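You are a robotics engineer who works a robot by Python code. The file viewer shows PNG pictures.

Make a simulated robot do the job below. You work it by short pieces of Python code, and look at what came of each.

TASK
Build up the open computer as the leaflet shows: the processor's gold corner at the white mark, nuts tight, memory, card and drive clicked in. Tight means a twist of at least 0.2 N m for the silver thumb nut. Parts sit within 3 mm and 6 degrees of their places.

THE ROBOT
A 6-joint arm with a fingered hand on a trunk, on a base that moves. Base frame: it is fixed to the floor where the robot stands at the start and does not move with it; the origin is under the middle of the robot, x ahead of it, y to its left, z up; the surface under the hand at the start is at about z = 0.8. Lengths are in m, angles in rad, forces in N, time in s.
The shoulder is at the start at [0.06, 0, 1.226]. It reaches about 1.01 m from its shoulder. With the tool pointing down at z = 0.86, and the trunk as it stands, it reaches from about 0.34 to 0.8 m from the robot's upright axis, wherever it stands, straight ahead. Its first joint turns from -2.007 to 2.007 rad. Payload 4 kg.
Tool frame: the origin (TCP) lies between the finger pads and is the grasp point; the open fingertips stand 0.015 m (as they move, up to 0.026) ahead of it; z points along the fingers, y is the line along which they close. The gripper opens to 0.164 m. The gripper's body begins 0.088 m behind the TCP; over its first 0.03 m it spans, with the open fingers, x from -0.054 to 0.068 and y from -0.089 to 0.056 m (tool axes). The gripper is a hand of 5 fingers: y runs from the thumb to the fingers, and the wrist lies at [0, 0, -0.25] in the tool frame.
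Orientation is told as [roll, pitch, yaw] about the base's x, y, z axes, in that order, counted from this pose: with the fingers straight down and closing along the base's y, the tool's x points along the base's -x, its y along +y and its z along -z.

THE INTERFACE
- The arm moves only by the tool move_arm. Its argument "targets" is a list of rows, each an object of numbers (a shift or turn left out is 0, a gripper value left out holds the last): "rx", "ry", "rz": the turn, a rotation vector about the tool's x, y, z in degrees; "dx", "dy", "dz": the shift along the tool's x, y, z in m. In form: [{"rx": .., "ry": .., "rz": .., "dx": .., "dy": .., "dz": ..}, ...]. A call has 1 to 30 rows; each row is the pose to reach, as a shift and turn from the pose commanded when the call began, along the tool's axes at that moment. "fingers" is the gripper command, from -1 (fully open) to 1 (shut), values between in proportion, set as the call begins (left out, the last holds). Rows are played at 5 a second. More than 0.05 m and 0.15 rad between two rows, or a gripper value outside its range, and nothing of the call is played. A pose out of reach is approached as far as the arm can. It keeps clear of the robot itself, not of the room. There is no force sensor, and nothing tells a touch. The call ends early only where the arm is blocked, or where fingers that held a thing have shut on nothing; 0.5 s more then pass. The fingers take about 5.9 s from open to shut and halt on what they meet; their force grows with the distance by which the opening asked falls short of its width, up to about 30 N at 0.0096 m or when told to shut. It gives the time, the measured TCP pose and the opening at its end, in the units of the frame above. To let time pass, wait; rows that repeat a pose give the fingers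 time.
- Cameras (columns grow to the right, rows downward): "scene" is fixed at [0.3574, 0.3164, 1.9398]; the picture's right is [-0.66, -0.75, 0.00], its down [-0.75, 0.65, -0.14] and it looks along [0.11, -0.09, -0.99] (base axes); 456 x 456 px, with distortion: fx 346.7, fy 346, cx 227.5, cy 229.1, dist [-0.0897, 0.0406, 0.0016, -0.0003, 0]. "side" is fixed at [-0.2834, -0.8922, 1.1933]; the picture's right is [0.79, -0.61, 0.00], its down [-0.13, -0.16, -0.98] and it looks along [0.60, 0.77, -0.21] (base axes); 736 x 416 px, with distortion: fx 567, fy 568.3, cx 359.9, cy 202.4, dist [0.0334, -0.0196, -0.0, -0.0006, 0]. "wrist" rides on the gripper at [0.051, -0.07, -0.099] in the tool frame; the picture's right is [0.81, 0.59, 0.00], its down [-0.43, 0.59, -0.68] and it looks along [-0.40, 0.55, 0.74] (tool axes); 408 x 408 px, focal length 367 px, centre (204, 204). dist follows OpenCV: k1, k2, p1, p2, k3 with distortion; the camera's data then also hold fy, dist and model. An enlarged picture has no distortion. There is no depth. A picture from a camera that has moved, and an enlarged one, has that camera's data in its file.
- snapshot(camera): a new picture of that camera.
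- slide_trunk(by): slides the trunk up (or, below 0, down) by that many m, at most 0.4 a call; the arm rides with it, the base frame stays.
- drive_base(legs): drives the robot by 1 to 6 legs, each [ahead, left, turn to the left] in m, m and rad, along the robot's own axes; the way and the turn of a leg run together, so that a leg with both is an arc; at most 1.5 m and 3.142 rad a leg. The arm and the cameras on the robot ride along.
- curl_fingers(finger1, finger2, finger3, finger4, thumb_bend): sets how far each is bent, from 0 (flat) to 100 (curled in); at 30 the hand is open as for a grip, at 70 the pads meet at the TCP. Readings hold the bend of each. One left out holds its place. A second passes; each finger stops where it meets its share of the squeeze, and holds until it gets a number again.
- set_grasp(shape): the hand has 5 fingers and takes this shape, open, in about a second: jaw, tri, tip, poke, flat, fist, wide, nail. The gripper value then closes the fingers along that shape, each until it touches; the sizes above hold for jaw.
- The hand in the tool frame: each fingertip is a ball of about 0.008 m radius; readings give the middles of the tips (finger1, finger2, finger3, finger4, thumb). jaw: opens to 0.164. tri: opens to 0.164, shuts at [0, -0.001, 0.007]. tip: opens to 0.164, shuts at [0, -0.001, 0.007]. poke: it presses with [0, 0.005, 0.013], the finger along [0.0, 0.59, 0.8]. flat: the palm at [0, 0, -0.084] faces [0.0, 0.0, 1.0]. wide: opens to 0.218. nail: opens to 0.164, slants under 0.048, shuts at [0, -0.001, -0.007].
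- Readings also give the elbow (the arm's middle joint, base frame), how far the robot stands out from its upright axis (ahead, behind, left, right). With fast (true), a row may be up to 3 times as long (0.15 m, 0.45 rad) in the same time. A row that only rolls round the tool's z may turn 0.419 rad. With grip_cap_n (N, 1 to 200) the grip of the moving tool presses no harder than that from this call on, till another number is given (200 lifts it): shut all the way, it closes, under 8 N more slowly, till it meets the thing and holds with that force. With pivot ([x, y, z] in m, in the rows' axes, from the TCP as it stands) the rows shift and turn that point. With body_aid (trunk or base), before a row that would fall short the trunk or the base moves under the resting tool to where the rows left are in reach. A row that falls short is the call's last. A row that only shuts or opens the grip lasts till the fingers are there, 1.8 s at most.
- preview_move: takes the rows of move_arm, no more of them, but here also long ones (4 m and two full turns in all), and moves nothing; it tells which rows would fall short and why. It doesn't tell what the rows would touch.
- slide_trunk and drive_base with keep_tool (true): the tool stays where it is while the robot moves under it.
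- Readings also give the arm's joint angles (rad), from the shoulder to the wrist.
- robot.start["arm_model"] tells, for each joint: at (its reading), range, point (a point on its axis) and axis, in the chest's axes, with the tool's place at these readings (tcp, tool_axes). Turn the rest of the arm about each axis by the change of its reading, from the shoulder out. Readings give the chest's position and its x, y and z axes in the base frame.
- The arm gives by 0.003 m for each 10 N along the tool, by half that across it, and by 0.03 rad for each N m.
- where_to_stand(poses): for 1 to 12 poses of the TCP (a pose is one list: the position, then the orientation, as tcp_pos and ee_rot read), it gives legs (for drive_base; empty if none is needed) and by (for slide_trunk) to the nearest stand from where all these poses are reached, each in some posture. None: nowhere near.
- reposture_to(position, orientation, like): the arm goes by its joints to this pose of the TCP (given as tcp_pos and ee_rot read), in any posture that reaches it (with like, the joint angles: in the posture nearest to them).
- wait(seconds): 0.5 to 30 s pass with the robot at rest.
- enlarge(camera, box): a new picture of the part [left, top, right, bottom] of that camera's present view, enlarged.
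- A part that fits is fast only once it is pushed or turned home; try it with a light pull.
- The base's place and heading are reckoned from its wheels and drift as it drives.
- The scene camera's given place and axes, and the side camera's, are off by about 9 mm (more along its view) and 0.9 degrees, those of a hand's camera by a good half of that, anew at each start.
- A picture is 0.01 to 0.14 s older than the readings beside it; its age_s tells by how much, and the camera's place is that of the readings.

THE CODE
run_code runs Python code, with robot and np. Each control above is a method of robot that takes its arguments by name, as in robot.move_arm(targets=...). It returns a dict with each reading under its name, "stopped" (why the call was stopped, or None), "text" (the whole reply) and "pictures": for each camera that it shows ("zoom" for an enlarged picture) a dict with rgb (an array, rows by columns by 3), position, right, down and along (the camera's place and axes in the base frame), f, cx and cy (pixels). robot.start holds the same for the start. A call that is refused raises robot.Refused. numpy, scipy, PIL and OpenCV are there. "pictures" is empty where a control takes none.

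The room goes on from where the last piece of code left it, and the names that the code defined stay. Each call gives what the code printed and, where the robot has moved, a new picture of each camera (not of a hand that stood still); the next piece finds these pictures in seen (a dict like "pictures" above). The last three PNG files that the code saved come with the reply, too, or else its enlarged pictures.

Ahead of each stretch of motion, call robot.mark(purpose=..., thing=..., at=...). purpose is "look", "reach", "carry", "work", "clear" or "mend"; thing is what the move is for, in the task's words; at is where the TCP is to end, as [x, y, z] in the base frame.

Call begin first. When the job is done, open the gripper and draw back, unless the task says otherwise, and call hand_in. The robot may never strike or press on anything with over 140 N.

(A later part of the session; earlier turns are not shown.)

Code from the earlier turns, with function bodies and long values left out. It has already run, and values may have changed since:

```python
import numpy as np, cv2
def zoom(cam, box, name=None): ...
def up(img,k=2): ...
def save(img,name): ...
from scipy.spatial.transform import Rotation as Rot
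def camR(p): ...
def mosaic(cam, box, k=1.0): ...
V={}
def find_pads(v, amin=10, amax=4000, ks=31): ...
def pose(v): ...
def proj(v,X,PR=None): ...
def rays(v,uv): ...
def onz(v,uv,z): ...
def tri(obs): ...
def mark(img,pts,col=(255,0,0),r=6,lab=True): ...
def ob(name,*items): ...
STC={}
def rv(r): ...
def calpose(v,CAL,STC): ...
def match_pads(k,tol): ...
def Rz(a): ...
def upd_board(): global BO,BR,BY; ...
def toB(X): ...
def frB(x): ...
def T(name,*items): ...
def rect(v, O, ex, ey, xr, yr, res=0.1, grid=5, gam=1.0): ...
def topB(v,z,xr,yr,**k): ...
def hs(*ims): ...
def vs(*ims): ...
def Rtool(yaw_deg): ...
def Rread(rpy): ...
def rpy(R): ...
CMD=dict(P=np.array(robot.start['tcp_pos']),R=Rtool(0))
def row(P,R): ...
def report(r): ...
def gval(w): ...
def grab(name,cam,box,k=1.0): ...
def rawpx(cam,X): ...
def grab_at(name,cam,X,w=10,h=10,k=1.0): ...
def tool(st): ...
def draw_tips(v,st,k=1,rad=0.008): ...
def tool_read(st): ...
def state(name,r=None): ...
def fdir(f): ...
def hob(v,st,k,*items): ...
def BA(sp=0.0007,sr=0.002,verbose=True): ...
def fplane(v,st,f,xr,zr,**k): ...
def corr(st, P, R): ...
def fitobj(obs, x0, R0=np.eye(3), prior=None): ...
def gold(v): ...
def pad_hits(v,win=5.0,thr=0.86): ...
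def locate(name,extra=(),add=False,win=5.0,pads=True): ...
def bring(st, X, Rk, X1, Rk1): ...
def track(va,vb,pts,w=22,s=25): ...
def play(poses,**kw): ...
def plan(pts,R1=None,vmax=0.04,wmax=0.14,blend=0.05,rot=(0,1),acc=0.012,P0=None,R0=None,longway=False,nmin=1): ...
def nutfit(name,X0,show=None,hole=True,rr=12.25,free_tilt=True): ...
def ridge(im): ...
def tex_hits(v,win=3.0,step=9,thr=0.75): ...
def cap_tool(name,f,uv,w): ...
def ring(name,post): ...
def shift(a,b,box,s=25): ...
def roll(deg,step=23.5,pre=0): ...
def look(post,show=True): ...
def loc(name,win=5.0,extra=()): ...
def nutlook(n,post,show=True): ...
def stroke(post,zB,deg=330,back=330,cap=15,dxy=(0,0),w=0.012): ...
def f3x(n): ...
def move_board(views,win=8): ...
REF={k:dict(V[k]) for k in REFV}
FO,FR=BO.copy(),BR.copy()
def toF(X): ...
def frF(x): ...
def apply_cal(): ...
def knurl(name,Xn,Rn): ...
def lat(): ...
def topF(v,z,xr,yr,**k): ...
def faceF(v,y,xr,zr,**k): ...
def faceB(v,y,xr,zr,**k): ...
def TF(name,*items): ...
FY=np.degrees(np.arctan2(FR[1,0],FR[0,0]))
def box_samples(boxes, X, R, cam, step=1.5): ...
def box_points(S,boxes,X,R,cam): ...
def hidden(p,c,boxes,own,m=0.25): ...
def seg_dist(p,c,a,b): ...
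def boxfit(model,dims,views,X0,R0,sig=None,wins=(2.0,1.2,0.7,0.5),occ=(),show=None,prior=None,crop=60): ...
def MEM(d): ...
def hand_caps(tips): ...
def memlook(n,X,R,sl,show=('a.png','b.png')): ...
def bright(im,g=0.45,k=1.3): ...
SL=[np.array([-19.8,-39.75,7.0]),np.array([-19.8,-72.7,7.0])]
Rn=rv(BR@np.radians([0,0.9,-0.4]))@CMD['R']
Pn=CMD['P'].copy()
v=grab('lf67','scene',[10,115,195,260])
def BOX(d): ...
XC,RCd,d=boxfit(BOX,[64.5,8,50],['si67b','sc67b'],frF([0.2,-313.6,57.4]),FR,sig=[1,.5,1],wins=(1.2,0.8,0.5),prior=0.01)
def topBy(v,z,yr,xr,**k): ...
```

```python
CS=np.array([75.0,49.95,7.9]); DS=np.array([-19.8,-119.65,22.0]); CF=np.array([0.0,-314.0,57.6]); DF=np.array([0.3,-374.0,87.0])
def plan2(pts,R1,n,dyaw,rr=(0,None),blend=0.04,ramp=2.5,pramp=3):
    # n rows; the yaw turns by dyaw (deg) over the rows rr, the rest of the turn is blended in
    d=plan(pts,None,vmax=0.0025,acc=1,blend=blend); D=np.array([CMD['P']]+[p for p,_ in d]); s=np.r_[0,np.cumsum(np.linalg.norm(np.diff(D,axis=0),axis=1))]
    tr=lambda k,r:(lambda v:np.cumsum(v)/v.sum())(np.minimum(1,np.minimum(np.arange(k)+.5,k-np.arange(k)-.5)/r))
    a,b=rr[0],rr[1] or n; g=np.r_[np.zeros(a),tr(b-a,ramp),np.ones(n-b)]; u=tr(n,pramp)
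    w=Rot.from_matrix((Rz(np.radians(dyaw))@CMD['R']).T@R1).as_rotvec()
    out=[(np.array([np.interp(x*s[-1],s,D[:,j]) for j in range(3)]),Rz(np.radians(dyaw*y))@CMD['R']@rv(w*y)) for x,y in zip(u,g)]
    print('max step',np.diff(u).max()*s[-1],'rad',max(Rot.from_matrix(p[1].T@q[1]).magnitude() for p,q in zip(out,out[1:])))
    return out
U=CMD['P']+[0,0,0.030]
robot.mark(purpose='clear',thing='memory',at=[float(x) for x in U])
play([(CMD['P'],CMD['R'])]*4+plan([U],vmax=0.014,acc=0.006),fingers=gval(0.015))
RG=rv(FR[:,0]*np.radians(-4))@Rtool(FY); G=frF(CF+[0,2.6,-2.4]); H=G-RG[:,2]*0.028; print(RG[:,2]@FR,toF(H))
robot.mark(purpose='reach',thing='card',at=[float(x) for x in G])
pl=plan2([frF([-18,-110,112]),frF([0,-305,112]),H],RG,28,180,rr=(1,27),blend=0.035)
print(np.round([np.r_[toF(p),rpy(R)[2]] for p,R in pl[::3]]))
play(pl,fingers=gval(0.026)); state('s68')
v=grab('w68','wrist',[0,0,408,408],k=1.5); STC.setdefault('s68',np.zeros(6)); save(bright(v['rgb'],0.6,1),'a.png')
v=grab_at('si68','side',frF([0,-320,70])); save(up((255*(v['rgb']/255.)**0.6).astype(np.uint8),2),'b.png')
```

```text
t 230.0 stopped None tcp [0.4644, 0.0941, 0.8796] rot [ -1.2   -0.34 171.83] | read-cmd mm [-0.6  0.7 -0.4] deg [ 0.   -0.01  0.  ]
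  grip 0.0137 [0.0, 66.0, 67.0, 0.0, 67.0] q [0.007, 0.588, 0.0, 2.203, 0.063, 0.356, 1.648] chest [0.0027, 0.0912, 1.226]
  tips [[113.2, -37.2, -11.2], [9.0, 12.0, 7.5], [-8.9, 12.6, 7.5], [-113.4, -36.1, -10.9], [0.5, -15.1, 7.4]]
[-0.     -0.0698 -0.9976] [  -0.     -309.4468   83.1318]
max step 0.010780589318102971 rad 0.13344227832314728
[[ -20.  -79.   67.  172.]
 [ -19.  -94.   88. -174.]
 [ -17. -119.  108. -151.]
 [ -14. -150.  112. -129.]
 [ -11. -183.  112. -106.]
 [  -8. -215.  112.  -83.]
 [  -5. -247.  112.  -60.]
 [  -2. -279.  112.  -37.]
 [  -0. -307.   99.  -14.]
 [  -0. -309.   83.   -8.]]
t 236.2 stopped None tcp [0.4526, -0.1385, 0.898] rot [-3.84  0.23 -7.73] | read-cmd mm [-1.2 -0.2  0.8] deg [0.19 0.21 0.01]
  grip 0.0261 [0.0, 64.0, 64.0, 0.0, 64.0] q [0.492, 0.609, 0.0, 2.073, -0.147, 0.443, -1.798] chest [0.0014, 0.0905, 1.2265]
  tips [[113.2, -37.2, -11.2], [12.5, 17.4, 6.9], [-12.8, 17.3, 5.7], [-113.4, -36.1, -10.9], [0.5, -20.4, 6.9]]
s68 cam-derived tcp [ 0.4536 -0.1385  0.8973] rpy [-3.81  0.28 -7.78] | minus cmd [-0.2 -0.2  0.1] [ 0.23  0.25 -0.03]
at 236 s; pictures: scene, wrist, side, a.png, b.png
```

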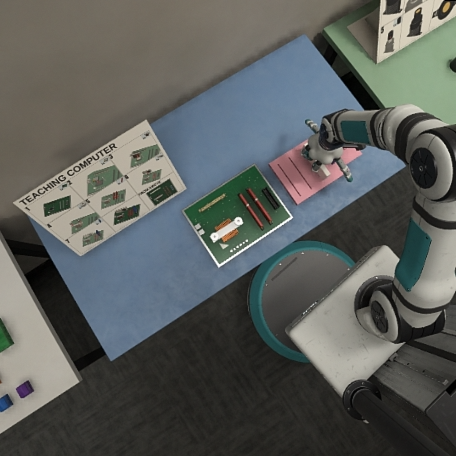

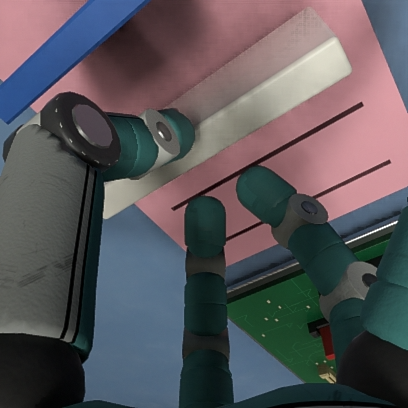

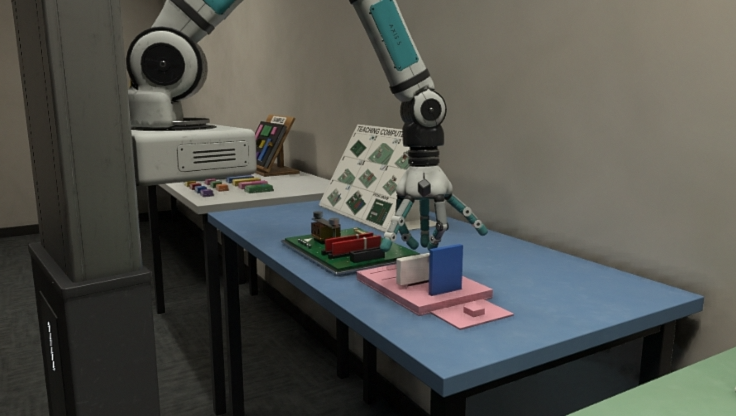

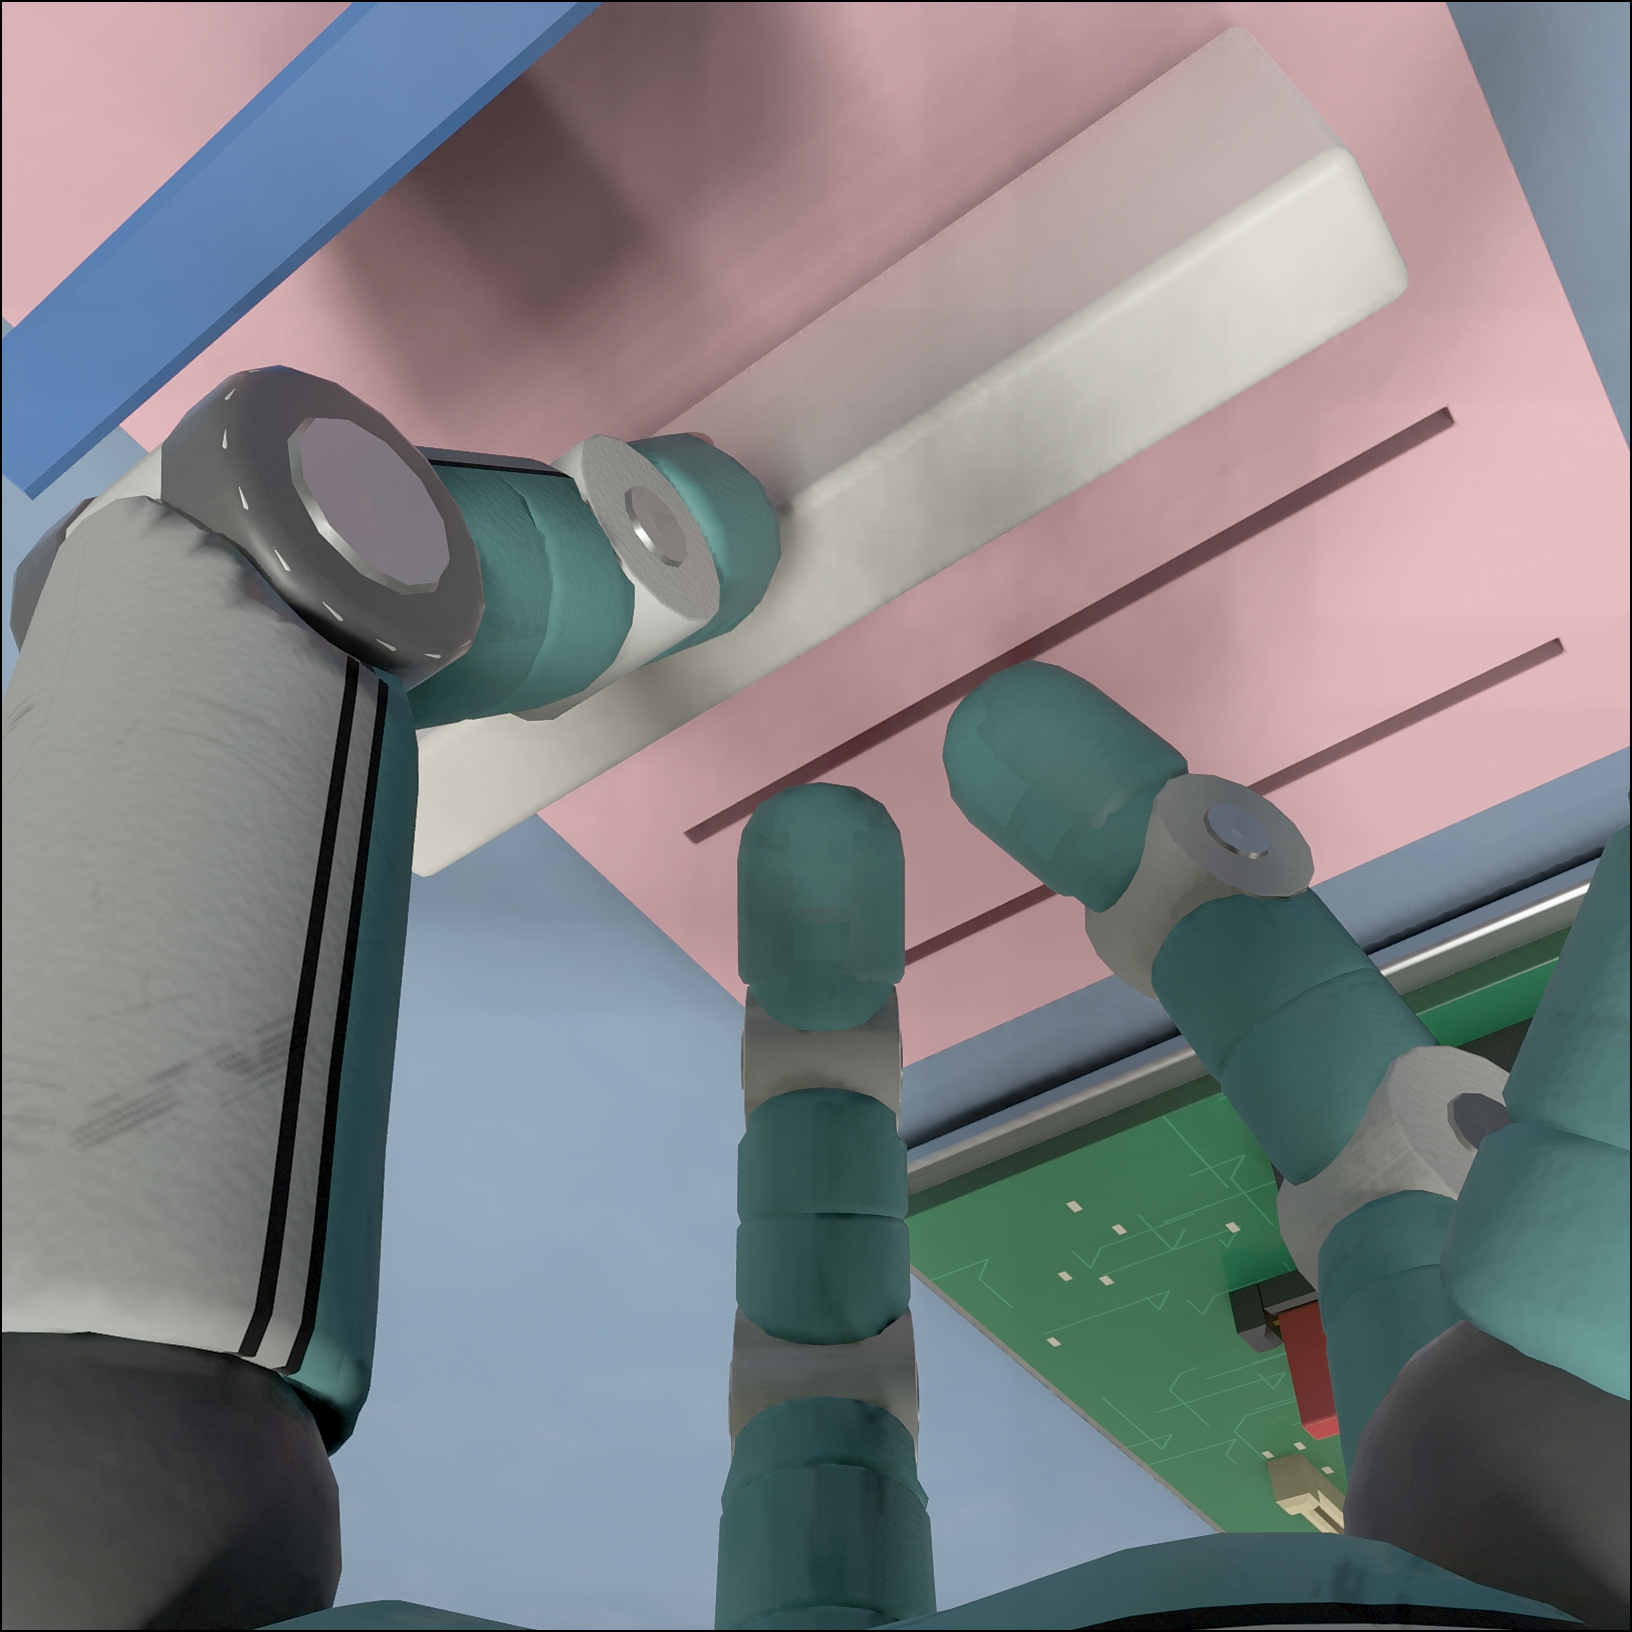

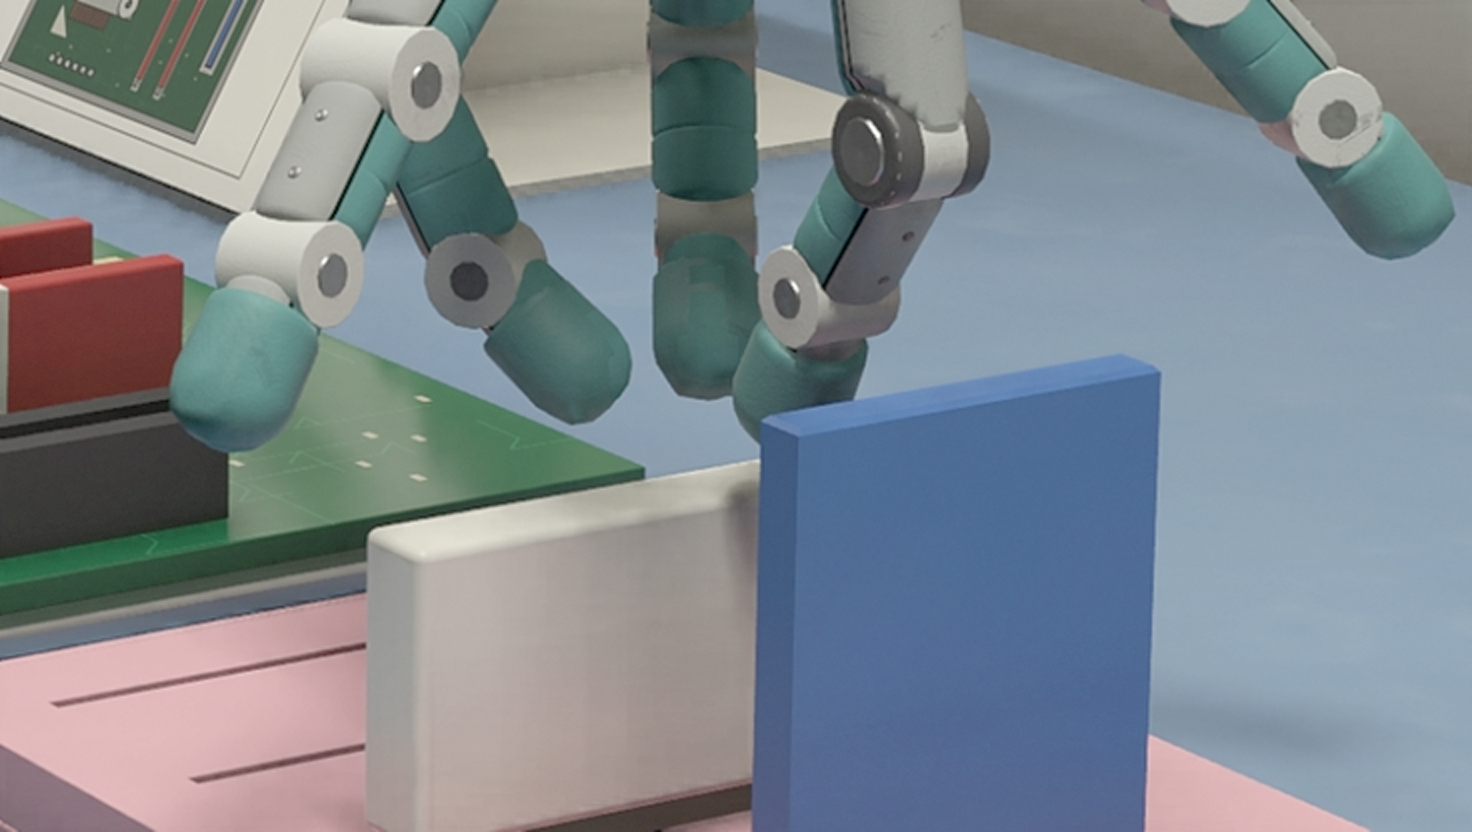

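```python
v=V['w68']
X,R=boxfit(BOX,[64.7,7.7,50],['w68'],frF(CF),FR,wins=(2,1.2,0.8,0.5),prior=0.002); print(toF(X), toF(tool('s68')[0]))
save(vs(topF(v,57.6,(-75,75),(-340,-295),res=0.12,grid=5),topF(v,87,(-75,75),(-390,-355),res=0.12,grid=5),topF(v,1.8,(-75,75),(-270,-205),res=0.12,grid=5)),'a.png')
```

```text
B [  -0.85 -309.49   58.47] rot in B deg [-0.    0.15 -0.41] sd [0.04 0.22 0.42] [0.12 0.08 0.04] [('w68', 170, 0.96)]
  in tool [-1.31 -3.09 25.06] [   3.81   -0.14 -179.91]
[   1.0463 -314.4152   58.4709] [  -0.1405 -309.663    83.273 ]
at 236 s; pictures: a.png
```

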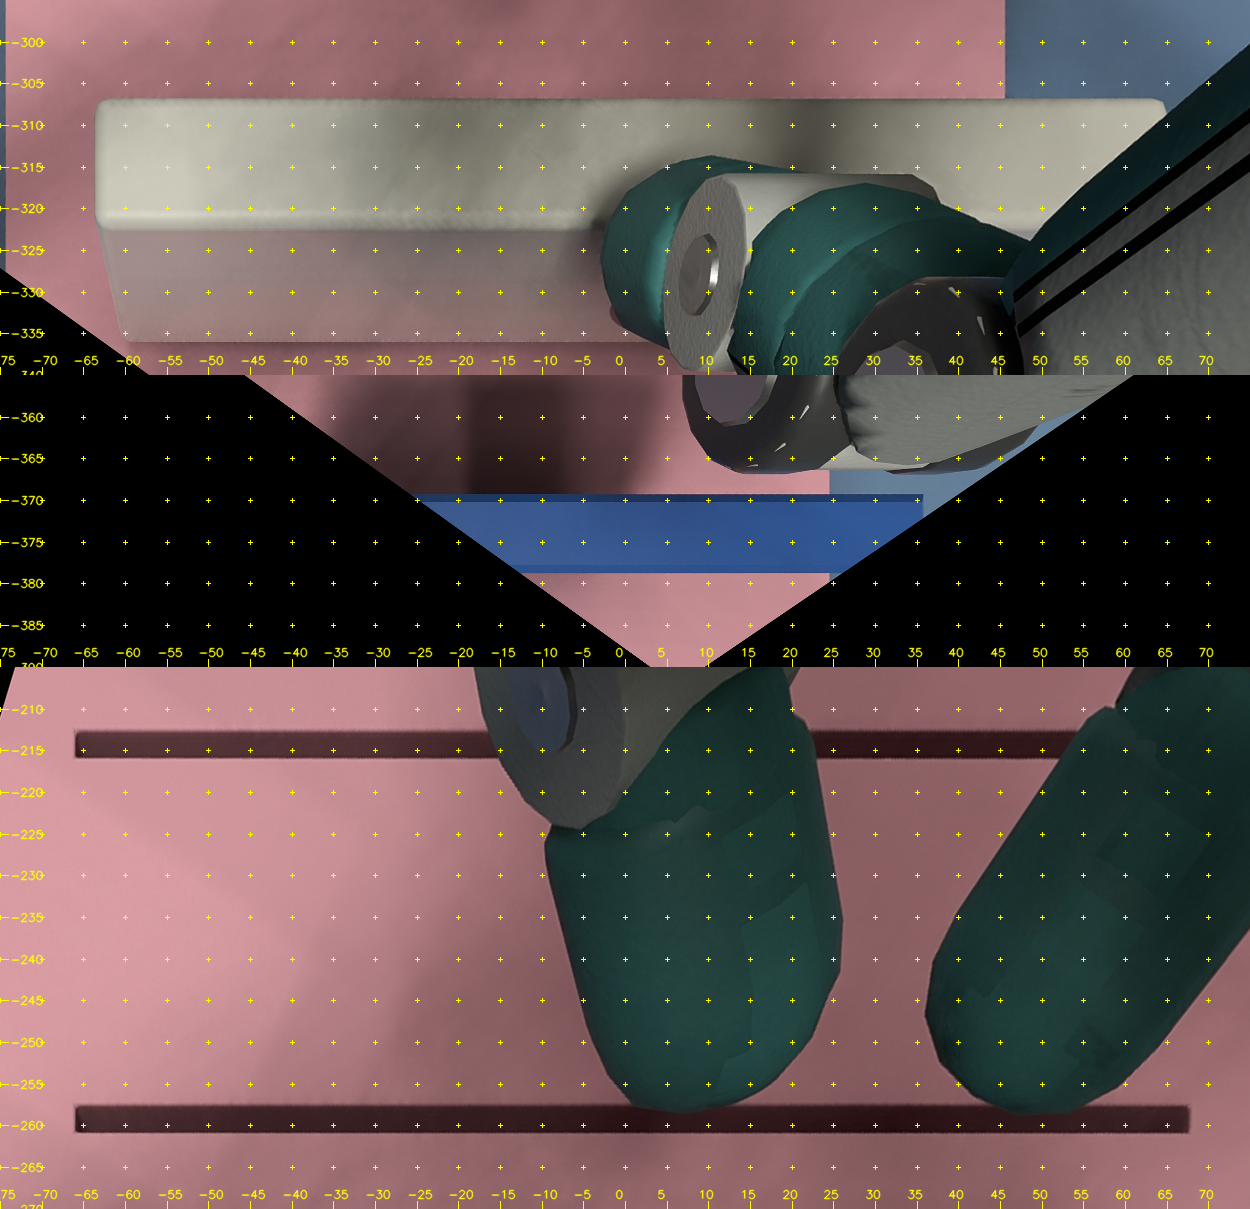

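```python
G=frF(CF+[0.9,2.1,-2.2])
play(plan([G],vmax=0.011,acc=0.004))
play([(CMD['P'],CMD['R'])],fingers=1.0,grip_cap_n=26); state('s69')
v=grab('w69','wrist',[0,0,408,408],k=1.5); STC.setdefault('s69',np.zeros(6)); save(bright(v['rgb'],0.6,1),'a.png')
v=grab_at('si69','side',frF([0,-320,50])); save(up((255*(v['rgb']/255.)**0.6).astype(np.uint8),2),'b.png')
X,R=boxfit(BOX,[64.7,7.7,50],['w69'],frF(CF),FR,wins=(2,1.2,0.8,0.5),prior=0.01)
```

```text
t 237.8 stopped None tcp [0.4523, -0.1405, 0.87] rot [-3.84  0.23 -7.73] | read-cmd mm [-2.   0.3  0.6] deg [0.19 0.21 0.01]
  grip 0.0261 [0.0, 64.0, 64.0, 0.0, 64.0] q [0.496, 0.681, 0.0, 2.051, -0.164, 0.394, -1.782] chest [0.0015, 0.0904, 1.2265]
  tips [[113.2, -37.2, -11.2], [12.5, 17.4, 6.9], [-12.8, 17.3, 5.7], [-113.4, -36.1, -10.9], [0.5, -20.4, 6.9]]
t 239.3 stopped None tcp [0.4522, -0.1404, 0.8695] rot [-3.84  0.23 -7.73] | read-cmd mm [-2.1  0.4  0.1] deg [0.19 0.21 0.01]
  grip 0.0159 [16.0, 67.0, 68.0, 16.0, 66.0] q [0.496, 0.681, 0.0, 2.053, -0.164, 0.393, -1.782] chest [0.0016, 0.0904, 1.2265]
  tips [[101.3, -33.2, -2.4], [6.7, 11.9, 5.5], [-6.9, 11.8, 4.5], [-102.2, -33.3, -1.9], [0.1, -13.8, 5.7]]
s69 cam-derived tcp [ 0.4537 -0.1404  0.8689] rpy [-3.71  0.2  -7.88] | minus cmd [-0.7  0.4 -0.5] [ 0.31  0.16 -0.13]
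B [  -0.95 -307.57   57.99] rot in B deg [-2.09 -0.18 -0.96] sd [0.06 0.92 1.25] [0.59 0.06 0.07] [('w69', 154, 0.99)]
  in tool [-0.73 -1.11 -3.07] [  1.62  -0.36 179.64]
at 239 s; pictures: scene, wrist, side, a.png, b.png
```

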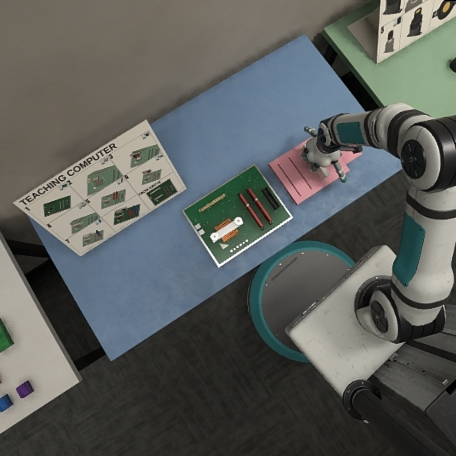

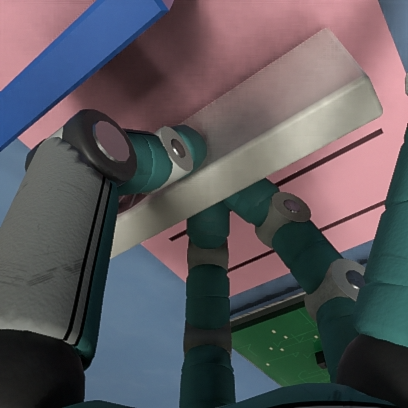

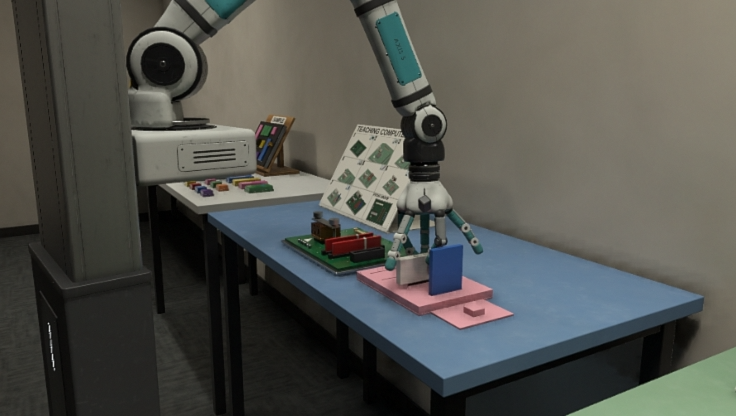

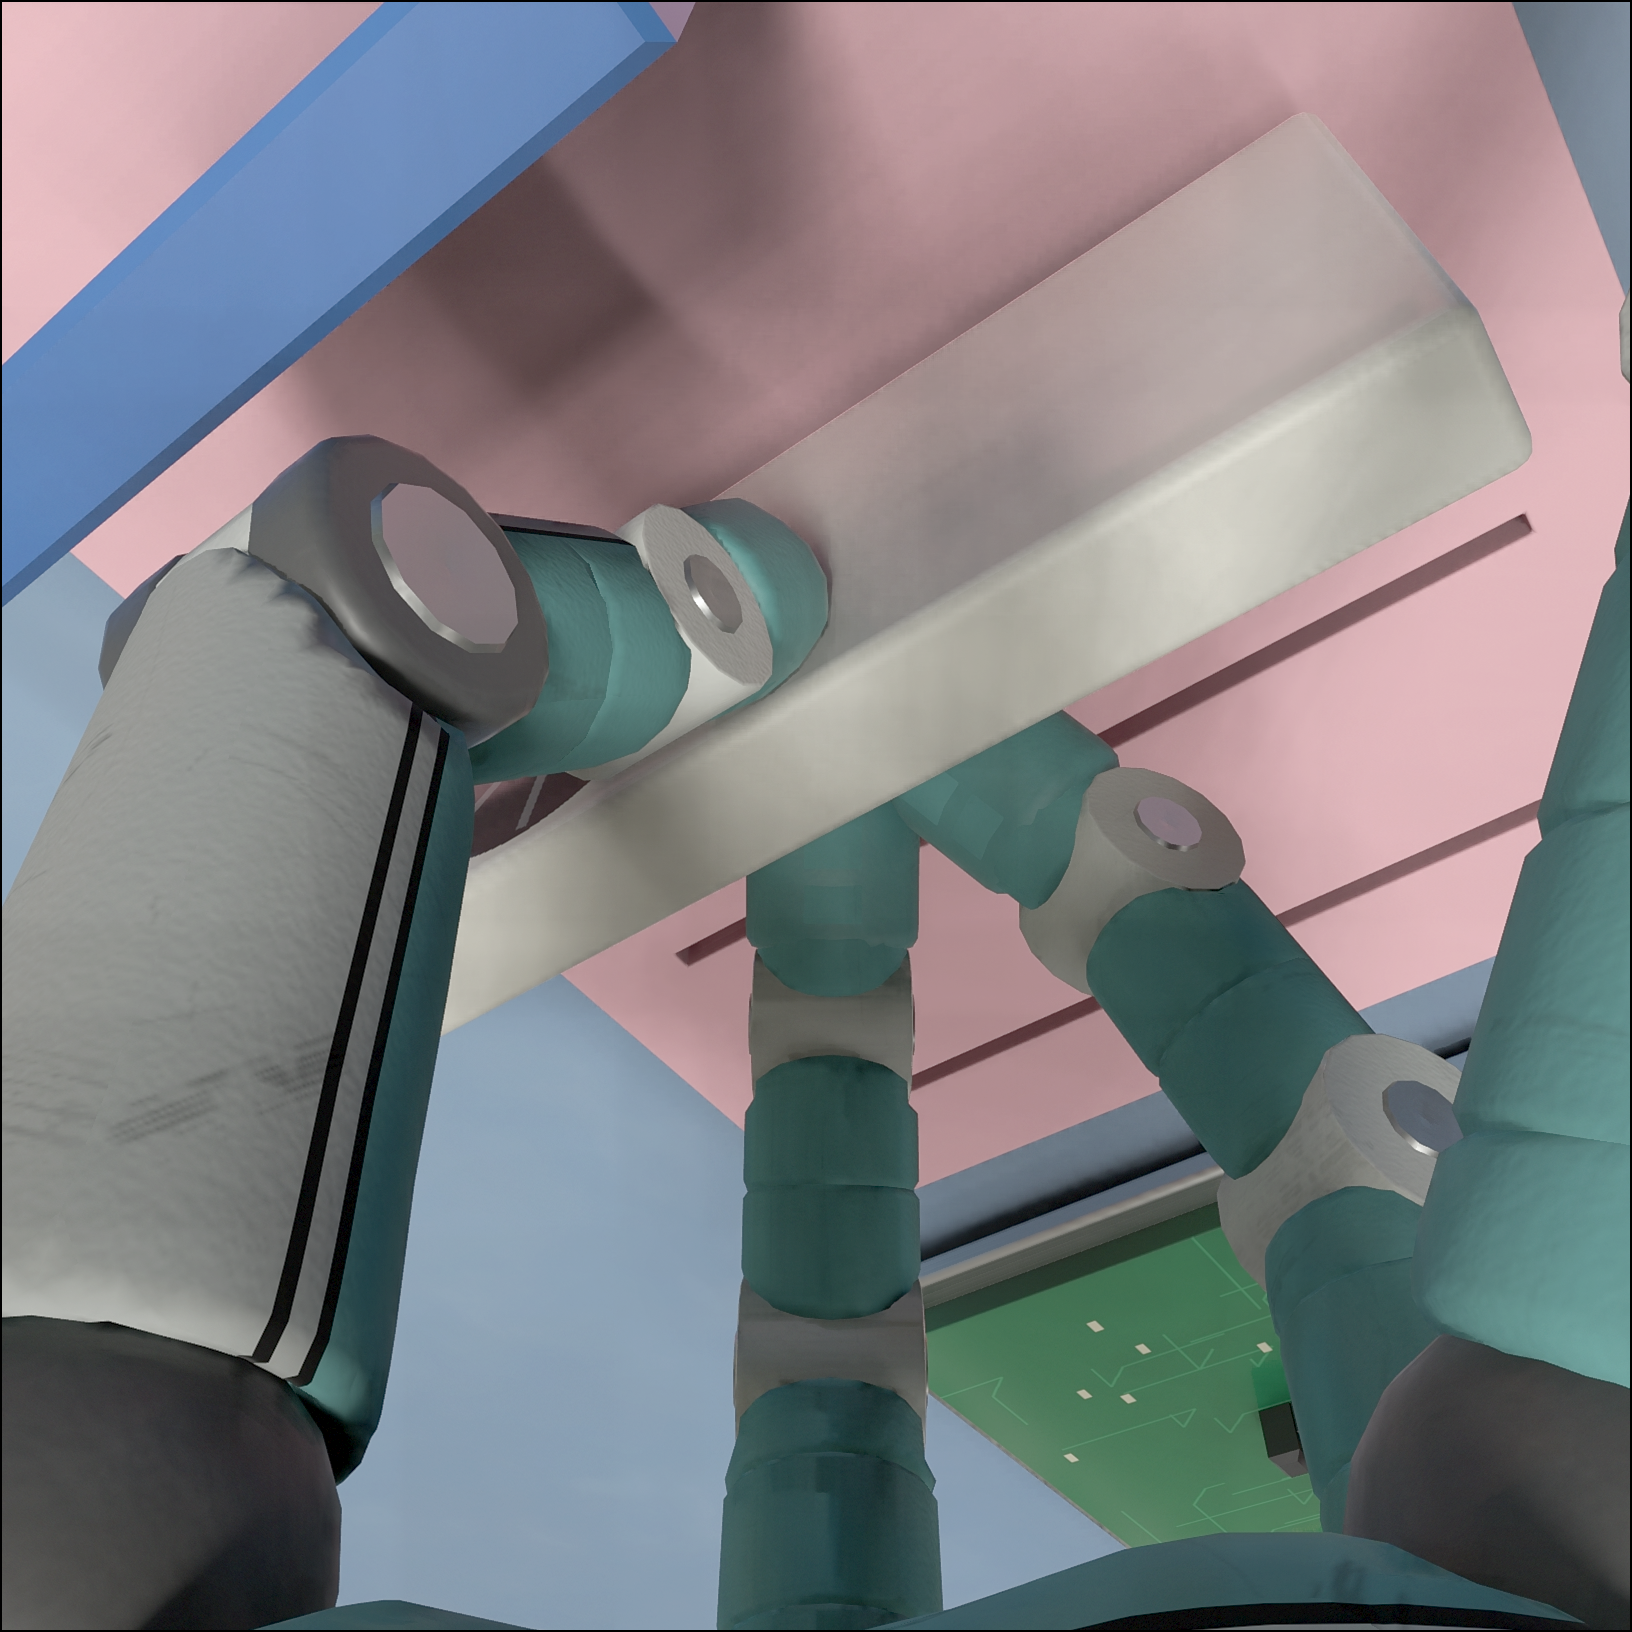

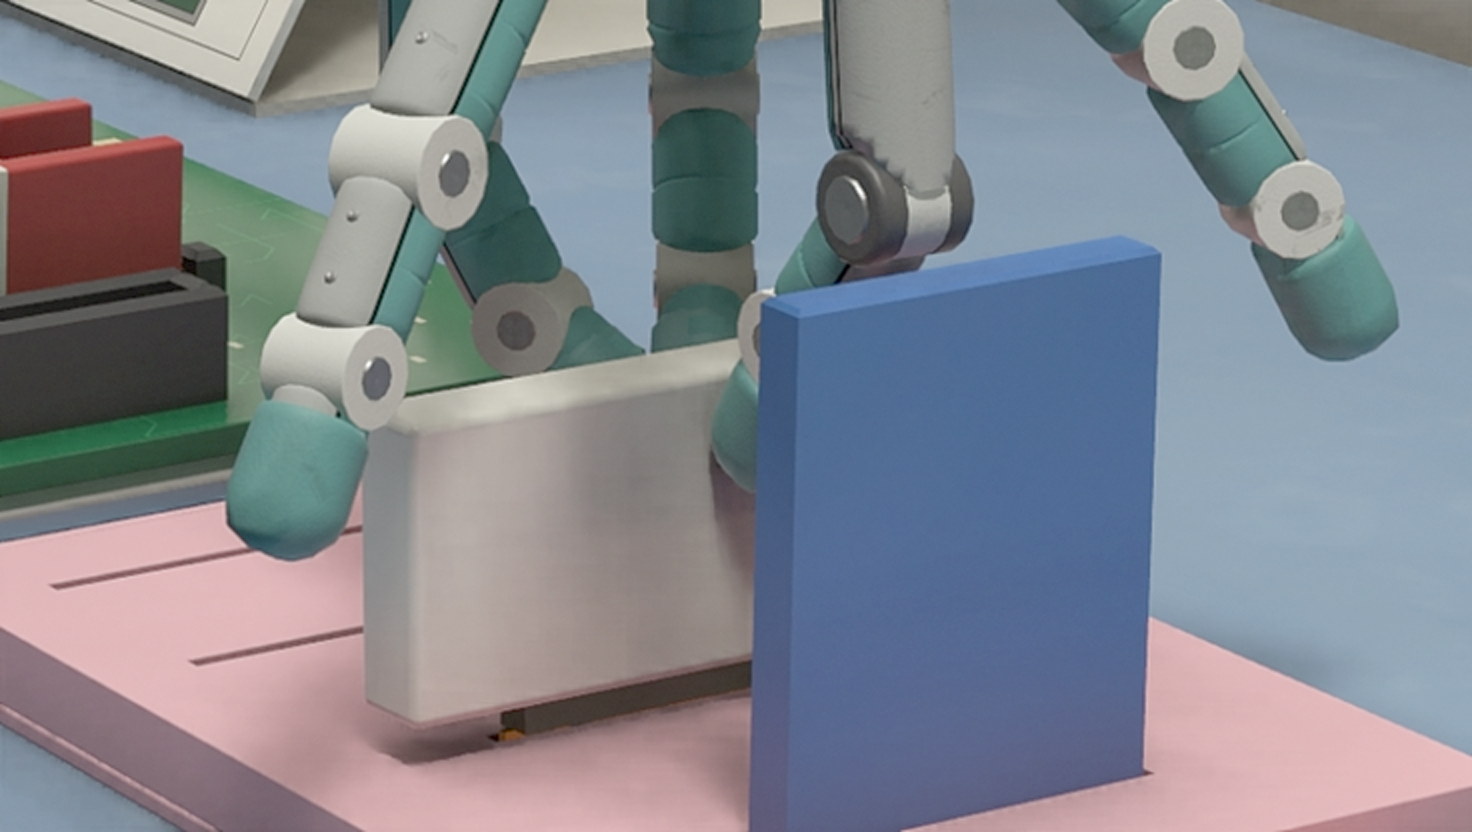

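```python
H=frB([76.2,50.7,77.5]); RC2=Rtool(np.degrees(BY)-90)
robot.mark(purpose='carry',thing='card',at=[float(x) for x in frB([76.2,50.7,67])])
pl=plan2([frF([1,-310,108]),frB([76.2,50.7,108]),H],RC2,20,-90,rr=(3,18),blend=0.03,pramp=4)
print(np.round([np.r_[toB(p),rpy(R)[2]] for p,R in pl]))
play(pl); state('s70')
v=grab('w70','wrist',[0,0,408,408],k=1.5); loc('w70'); save(bright(v['rgb'],0.6,1),'a.png')
v=grab_at('si70','side',frB(CS+[0,0,35])); save(up((255*(v['rgb']/255.)**0.6).astype(np.uint8),2),'b.png')
v=grab_at('sc70','scene',frB(CS+[0,0,50])); save(up(v['rgb'],2),'c.png')
```

```text
max step 0.02682627007563716 rad 0.12411453617045527
[[  -1. -307.   59.   -8.]
 [  -1. -306.   69.   -8.]
 [  -1. -306.   86.   -8.]
 [   2. -294.  104.   -9.]
 [   7. -268.  108.  -13.]
 [  13. -242.  108.  -21.]
 [  19. -215.  108.  -28.]
 [  24. -189.  108.  -35.]
 [  30. -163.  108.  -42.]
 [  36. -137.  108.  -49.]
 [  41. -111.  108.  -56.]
 [  47.  -84.  108.  -63.]
 [  53.  -58.  108.  -70.]
 [  58.  -32.  108.  -77.]
 [  64.   -6.  108.  -84.]
 [  70.   20.  108.  -92.]
 [  75.   43.  104.  -96.]
 [  76.   51.   91.  -97.]
 [  76.   51.   81.  -97.]
 [  76.   51.   78.  -97.]]
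t 244.4 stopped None tcp [0.5759, 0.2035, 0.8917] rot [ -0.11   0.   -97.35] | read-cmd mm [-0.2 -0.7  0.2] deg [ 0.01  0.11 -0.08]
  grip 0.0161 [27.0, 68.0, 68.0, 27.0, 66.0] q [-0.216, 0.749, 0.0, 1.803, 0.002, 0.588, 0.342] chest [0.0025, 0.0907, 1.2257]
  tips [[89.6, -29.5, 5.1], [7.3, 12.3, 6.4], [-7.9, 10.9, 4.9], [-89.1, -29.3, 4.9], [0.1, -13.8, 5.7]]
s70 cam-derived tcp [0.5752 0.2024 0.8909] rpy [ -0.13  -0.05 -97.41] | minus cmd [-0.9 -1.8 -0.7] [-0.03  0.14 -0.15]
w70 5 pads, res px [0.  0.1 0.2 0.  0. ]
  tool [0.5755 0.2035 0.8915] B [75.67 49.85 77.46] rpy [ -0.14  -0.06 -97.38] true-cmd [-0.63 -0.78 -0.04] sd [0.17 0.16 0.25 1.9  1.93 1.15]
w70 5 pads, res px [0.  0.1 0.2 0.1 0.  0.2 0.1 0.4 0.3 0.  0.2 0.2 0.1 0.3 0.2 0.1 0.3 0.  0.1 0.2]
  tool [0.5754 0.2035 0.8915] B [75.65 49.84 77.49] rpy [ -0.13  -0.04 -97.37] true-cmd [-0.66 -0.78 -0.01] sd [0.15 0.11 0.13 1.6  1.73 0.68]
at 244 s; pictures: scene, wrist, side, a.png, b.png, c.png
```

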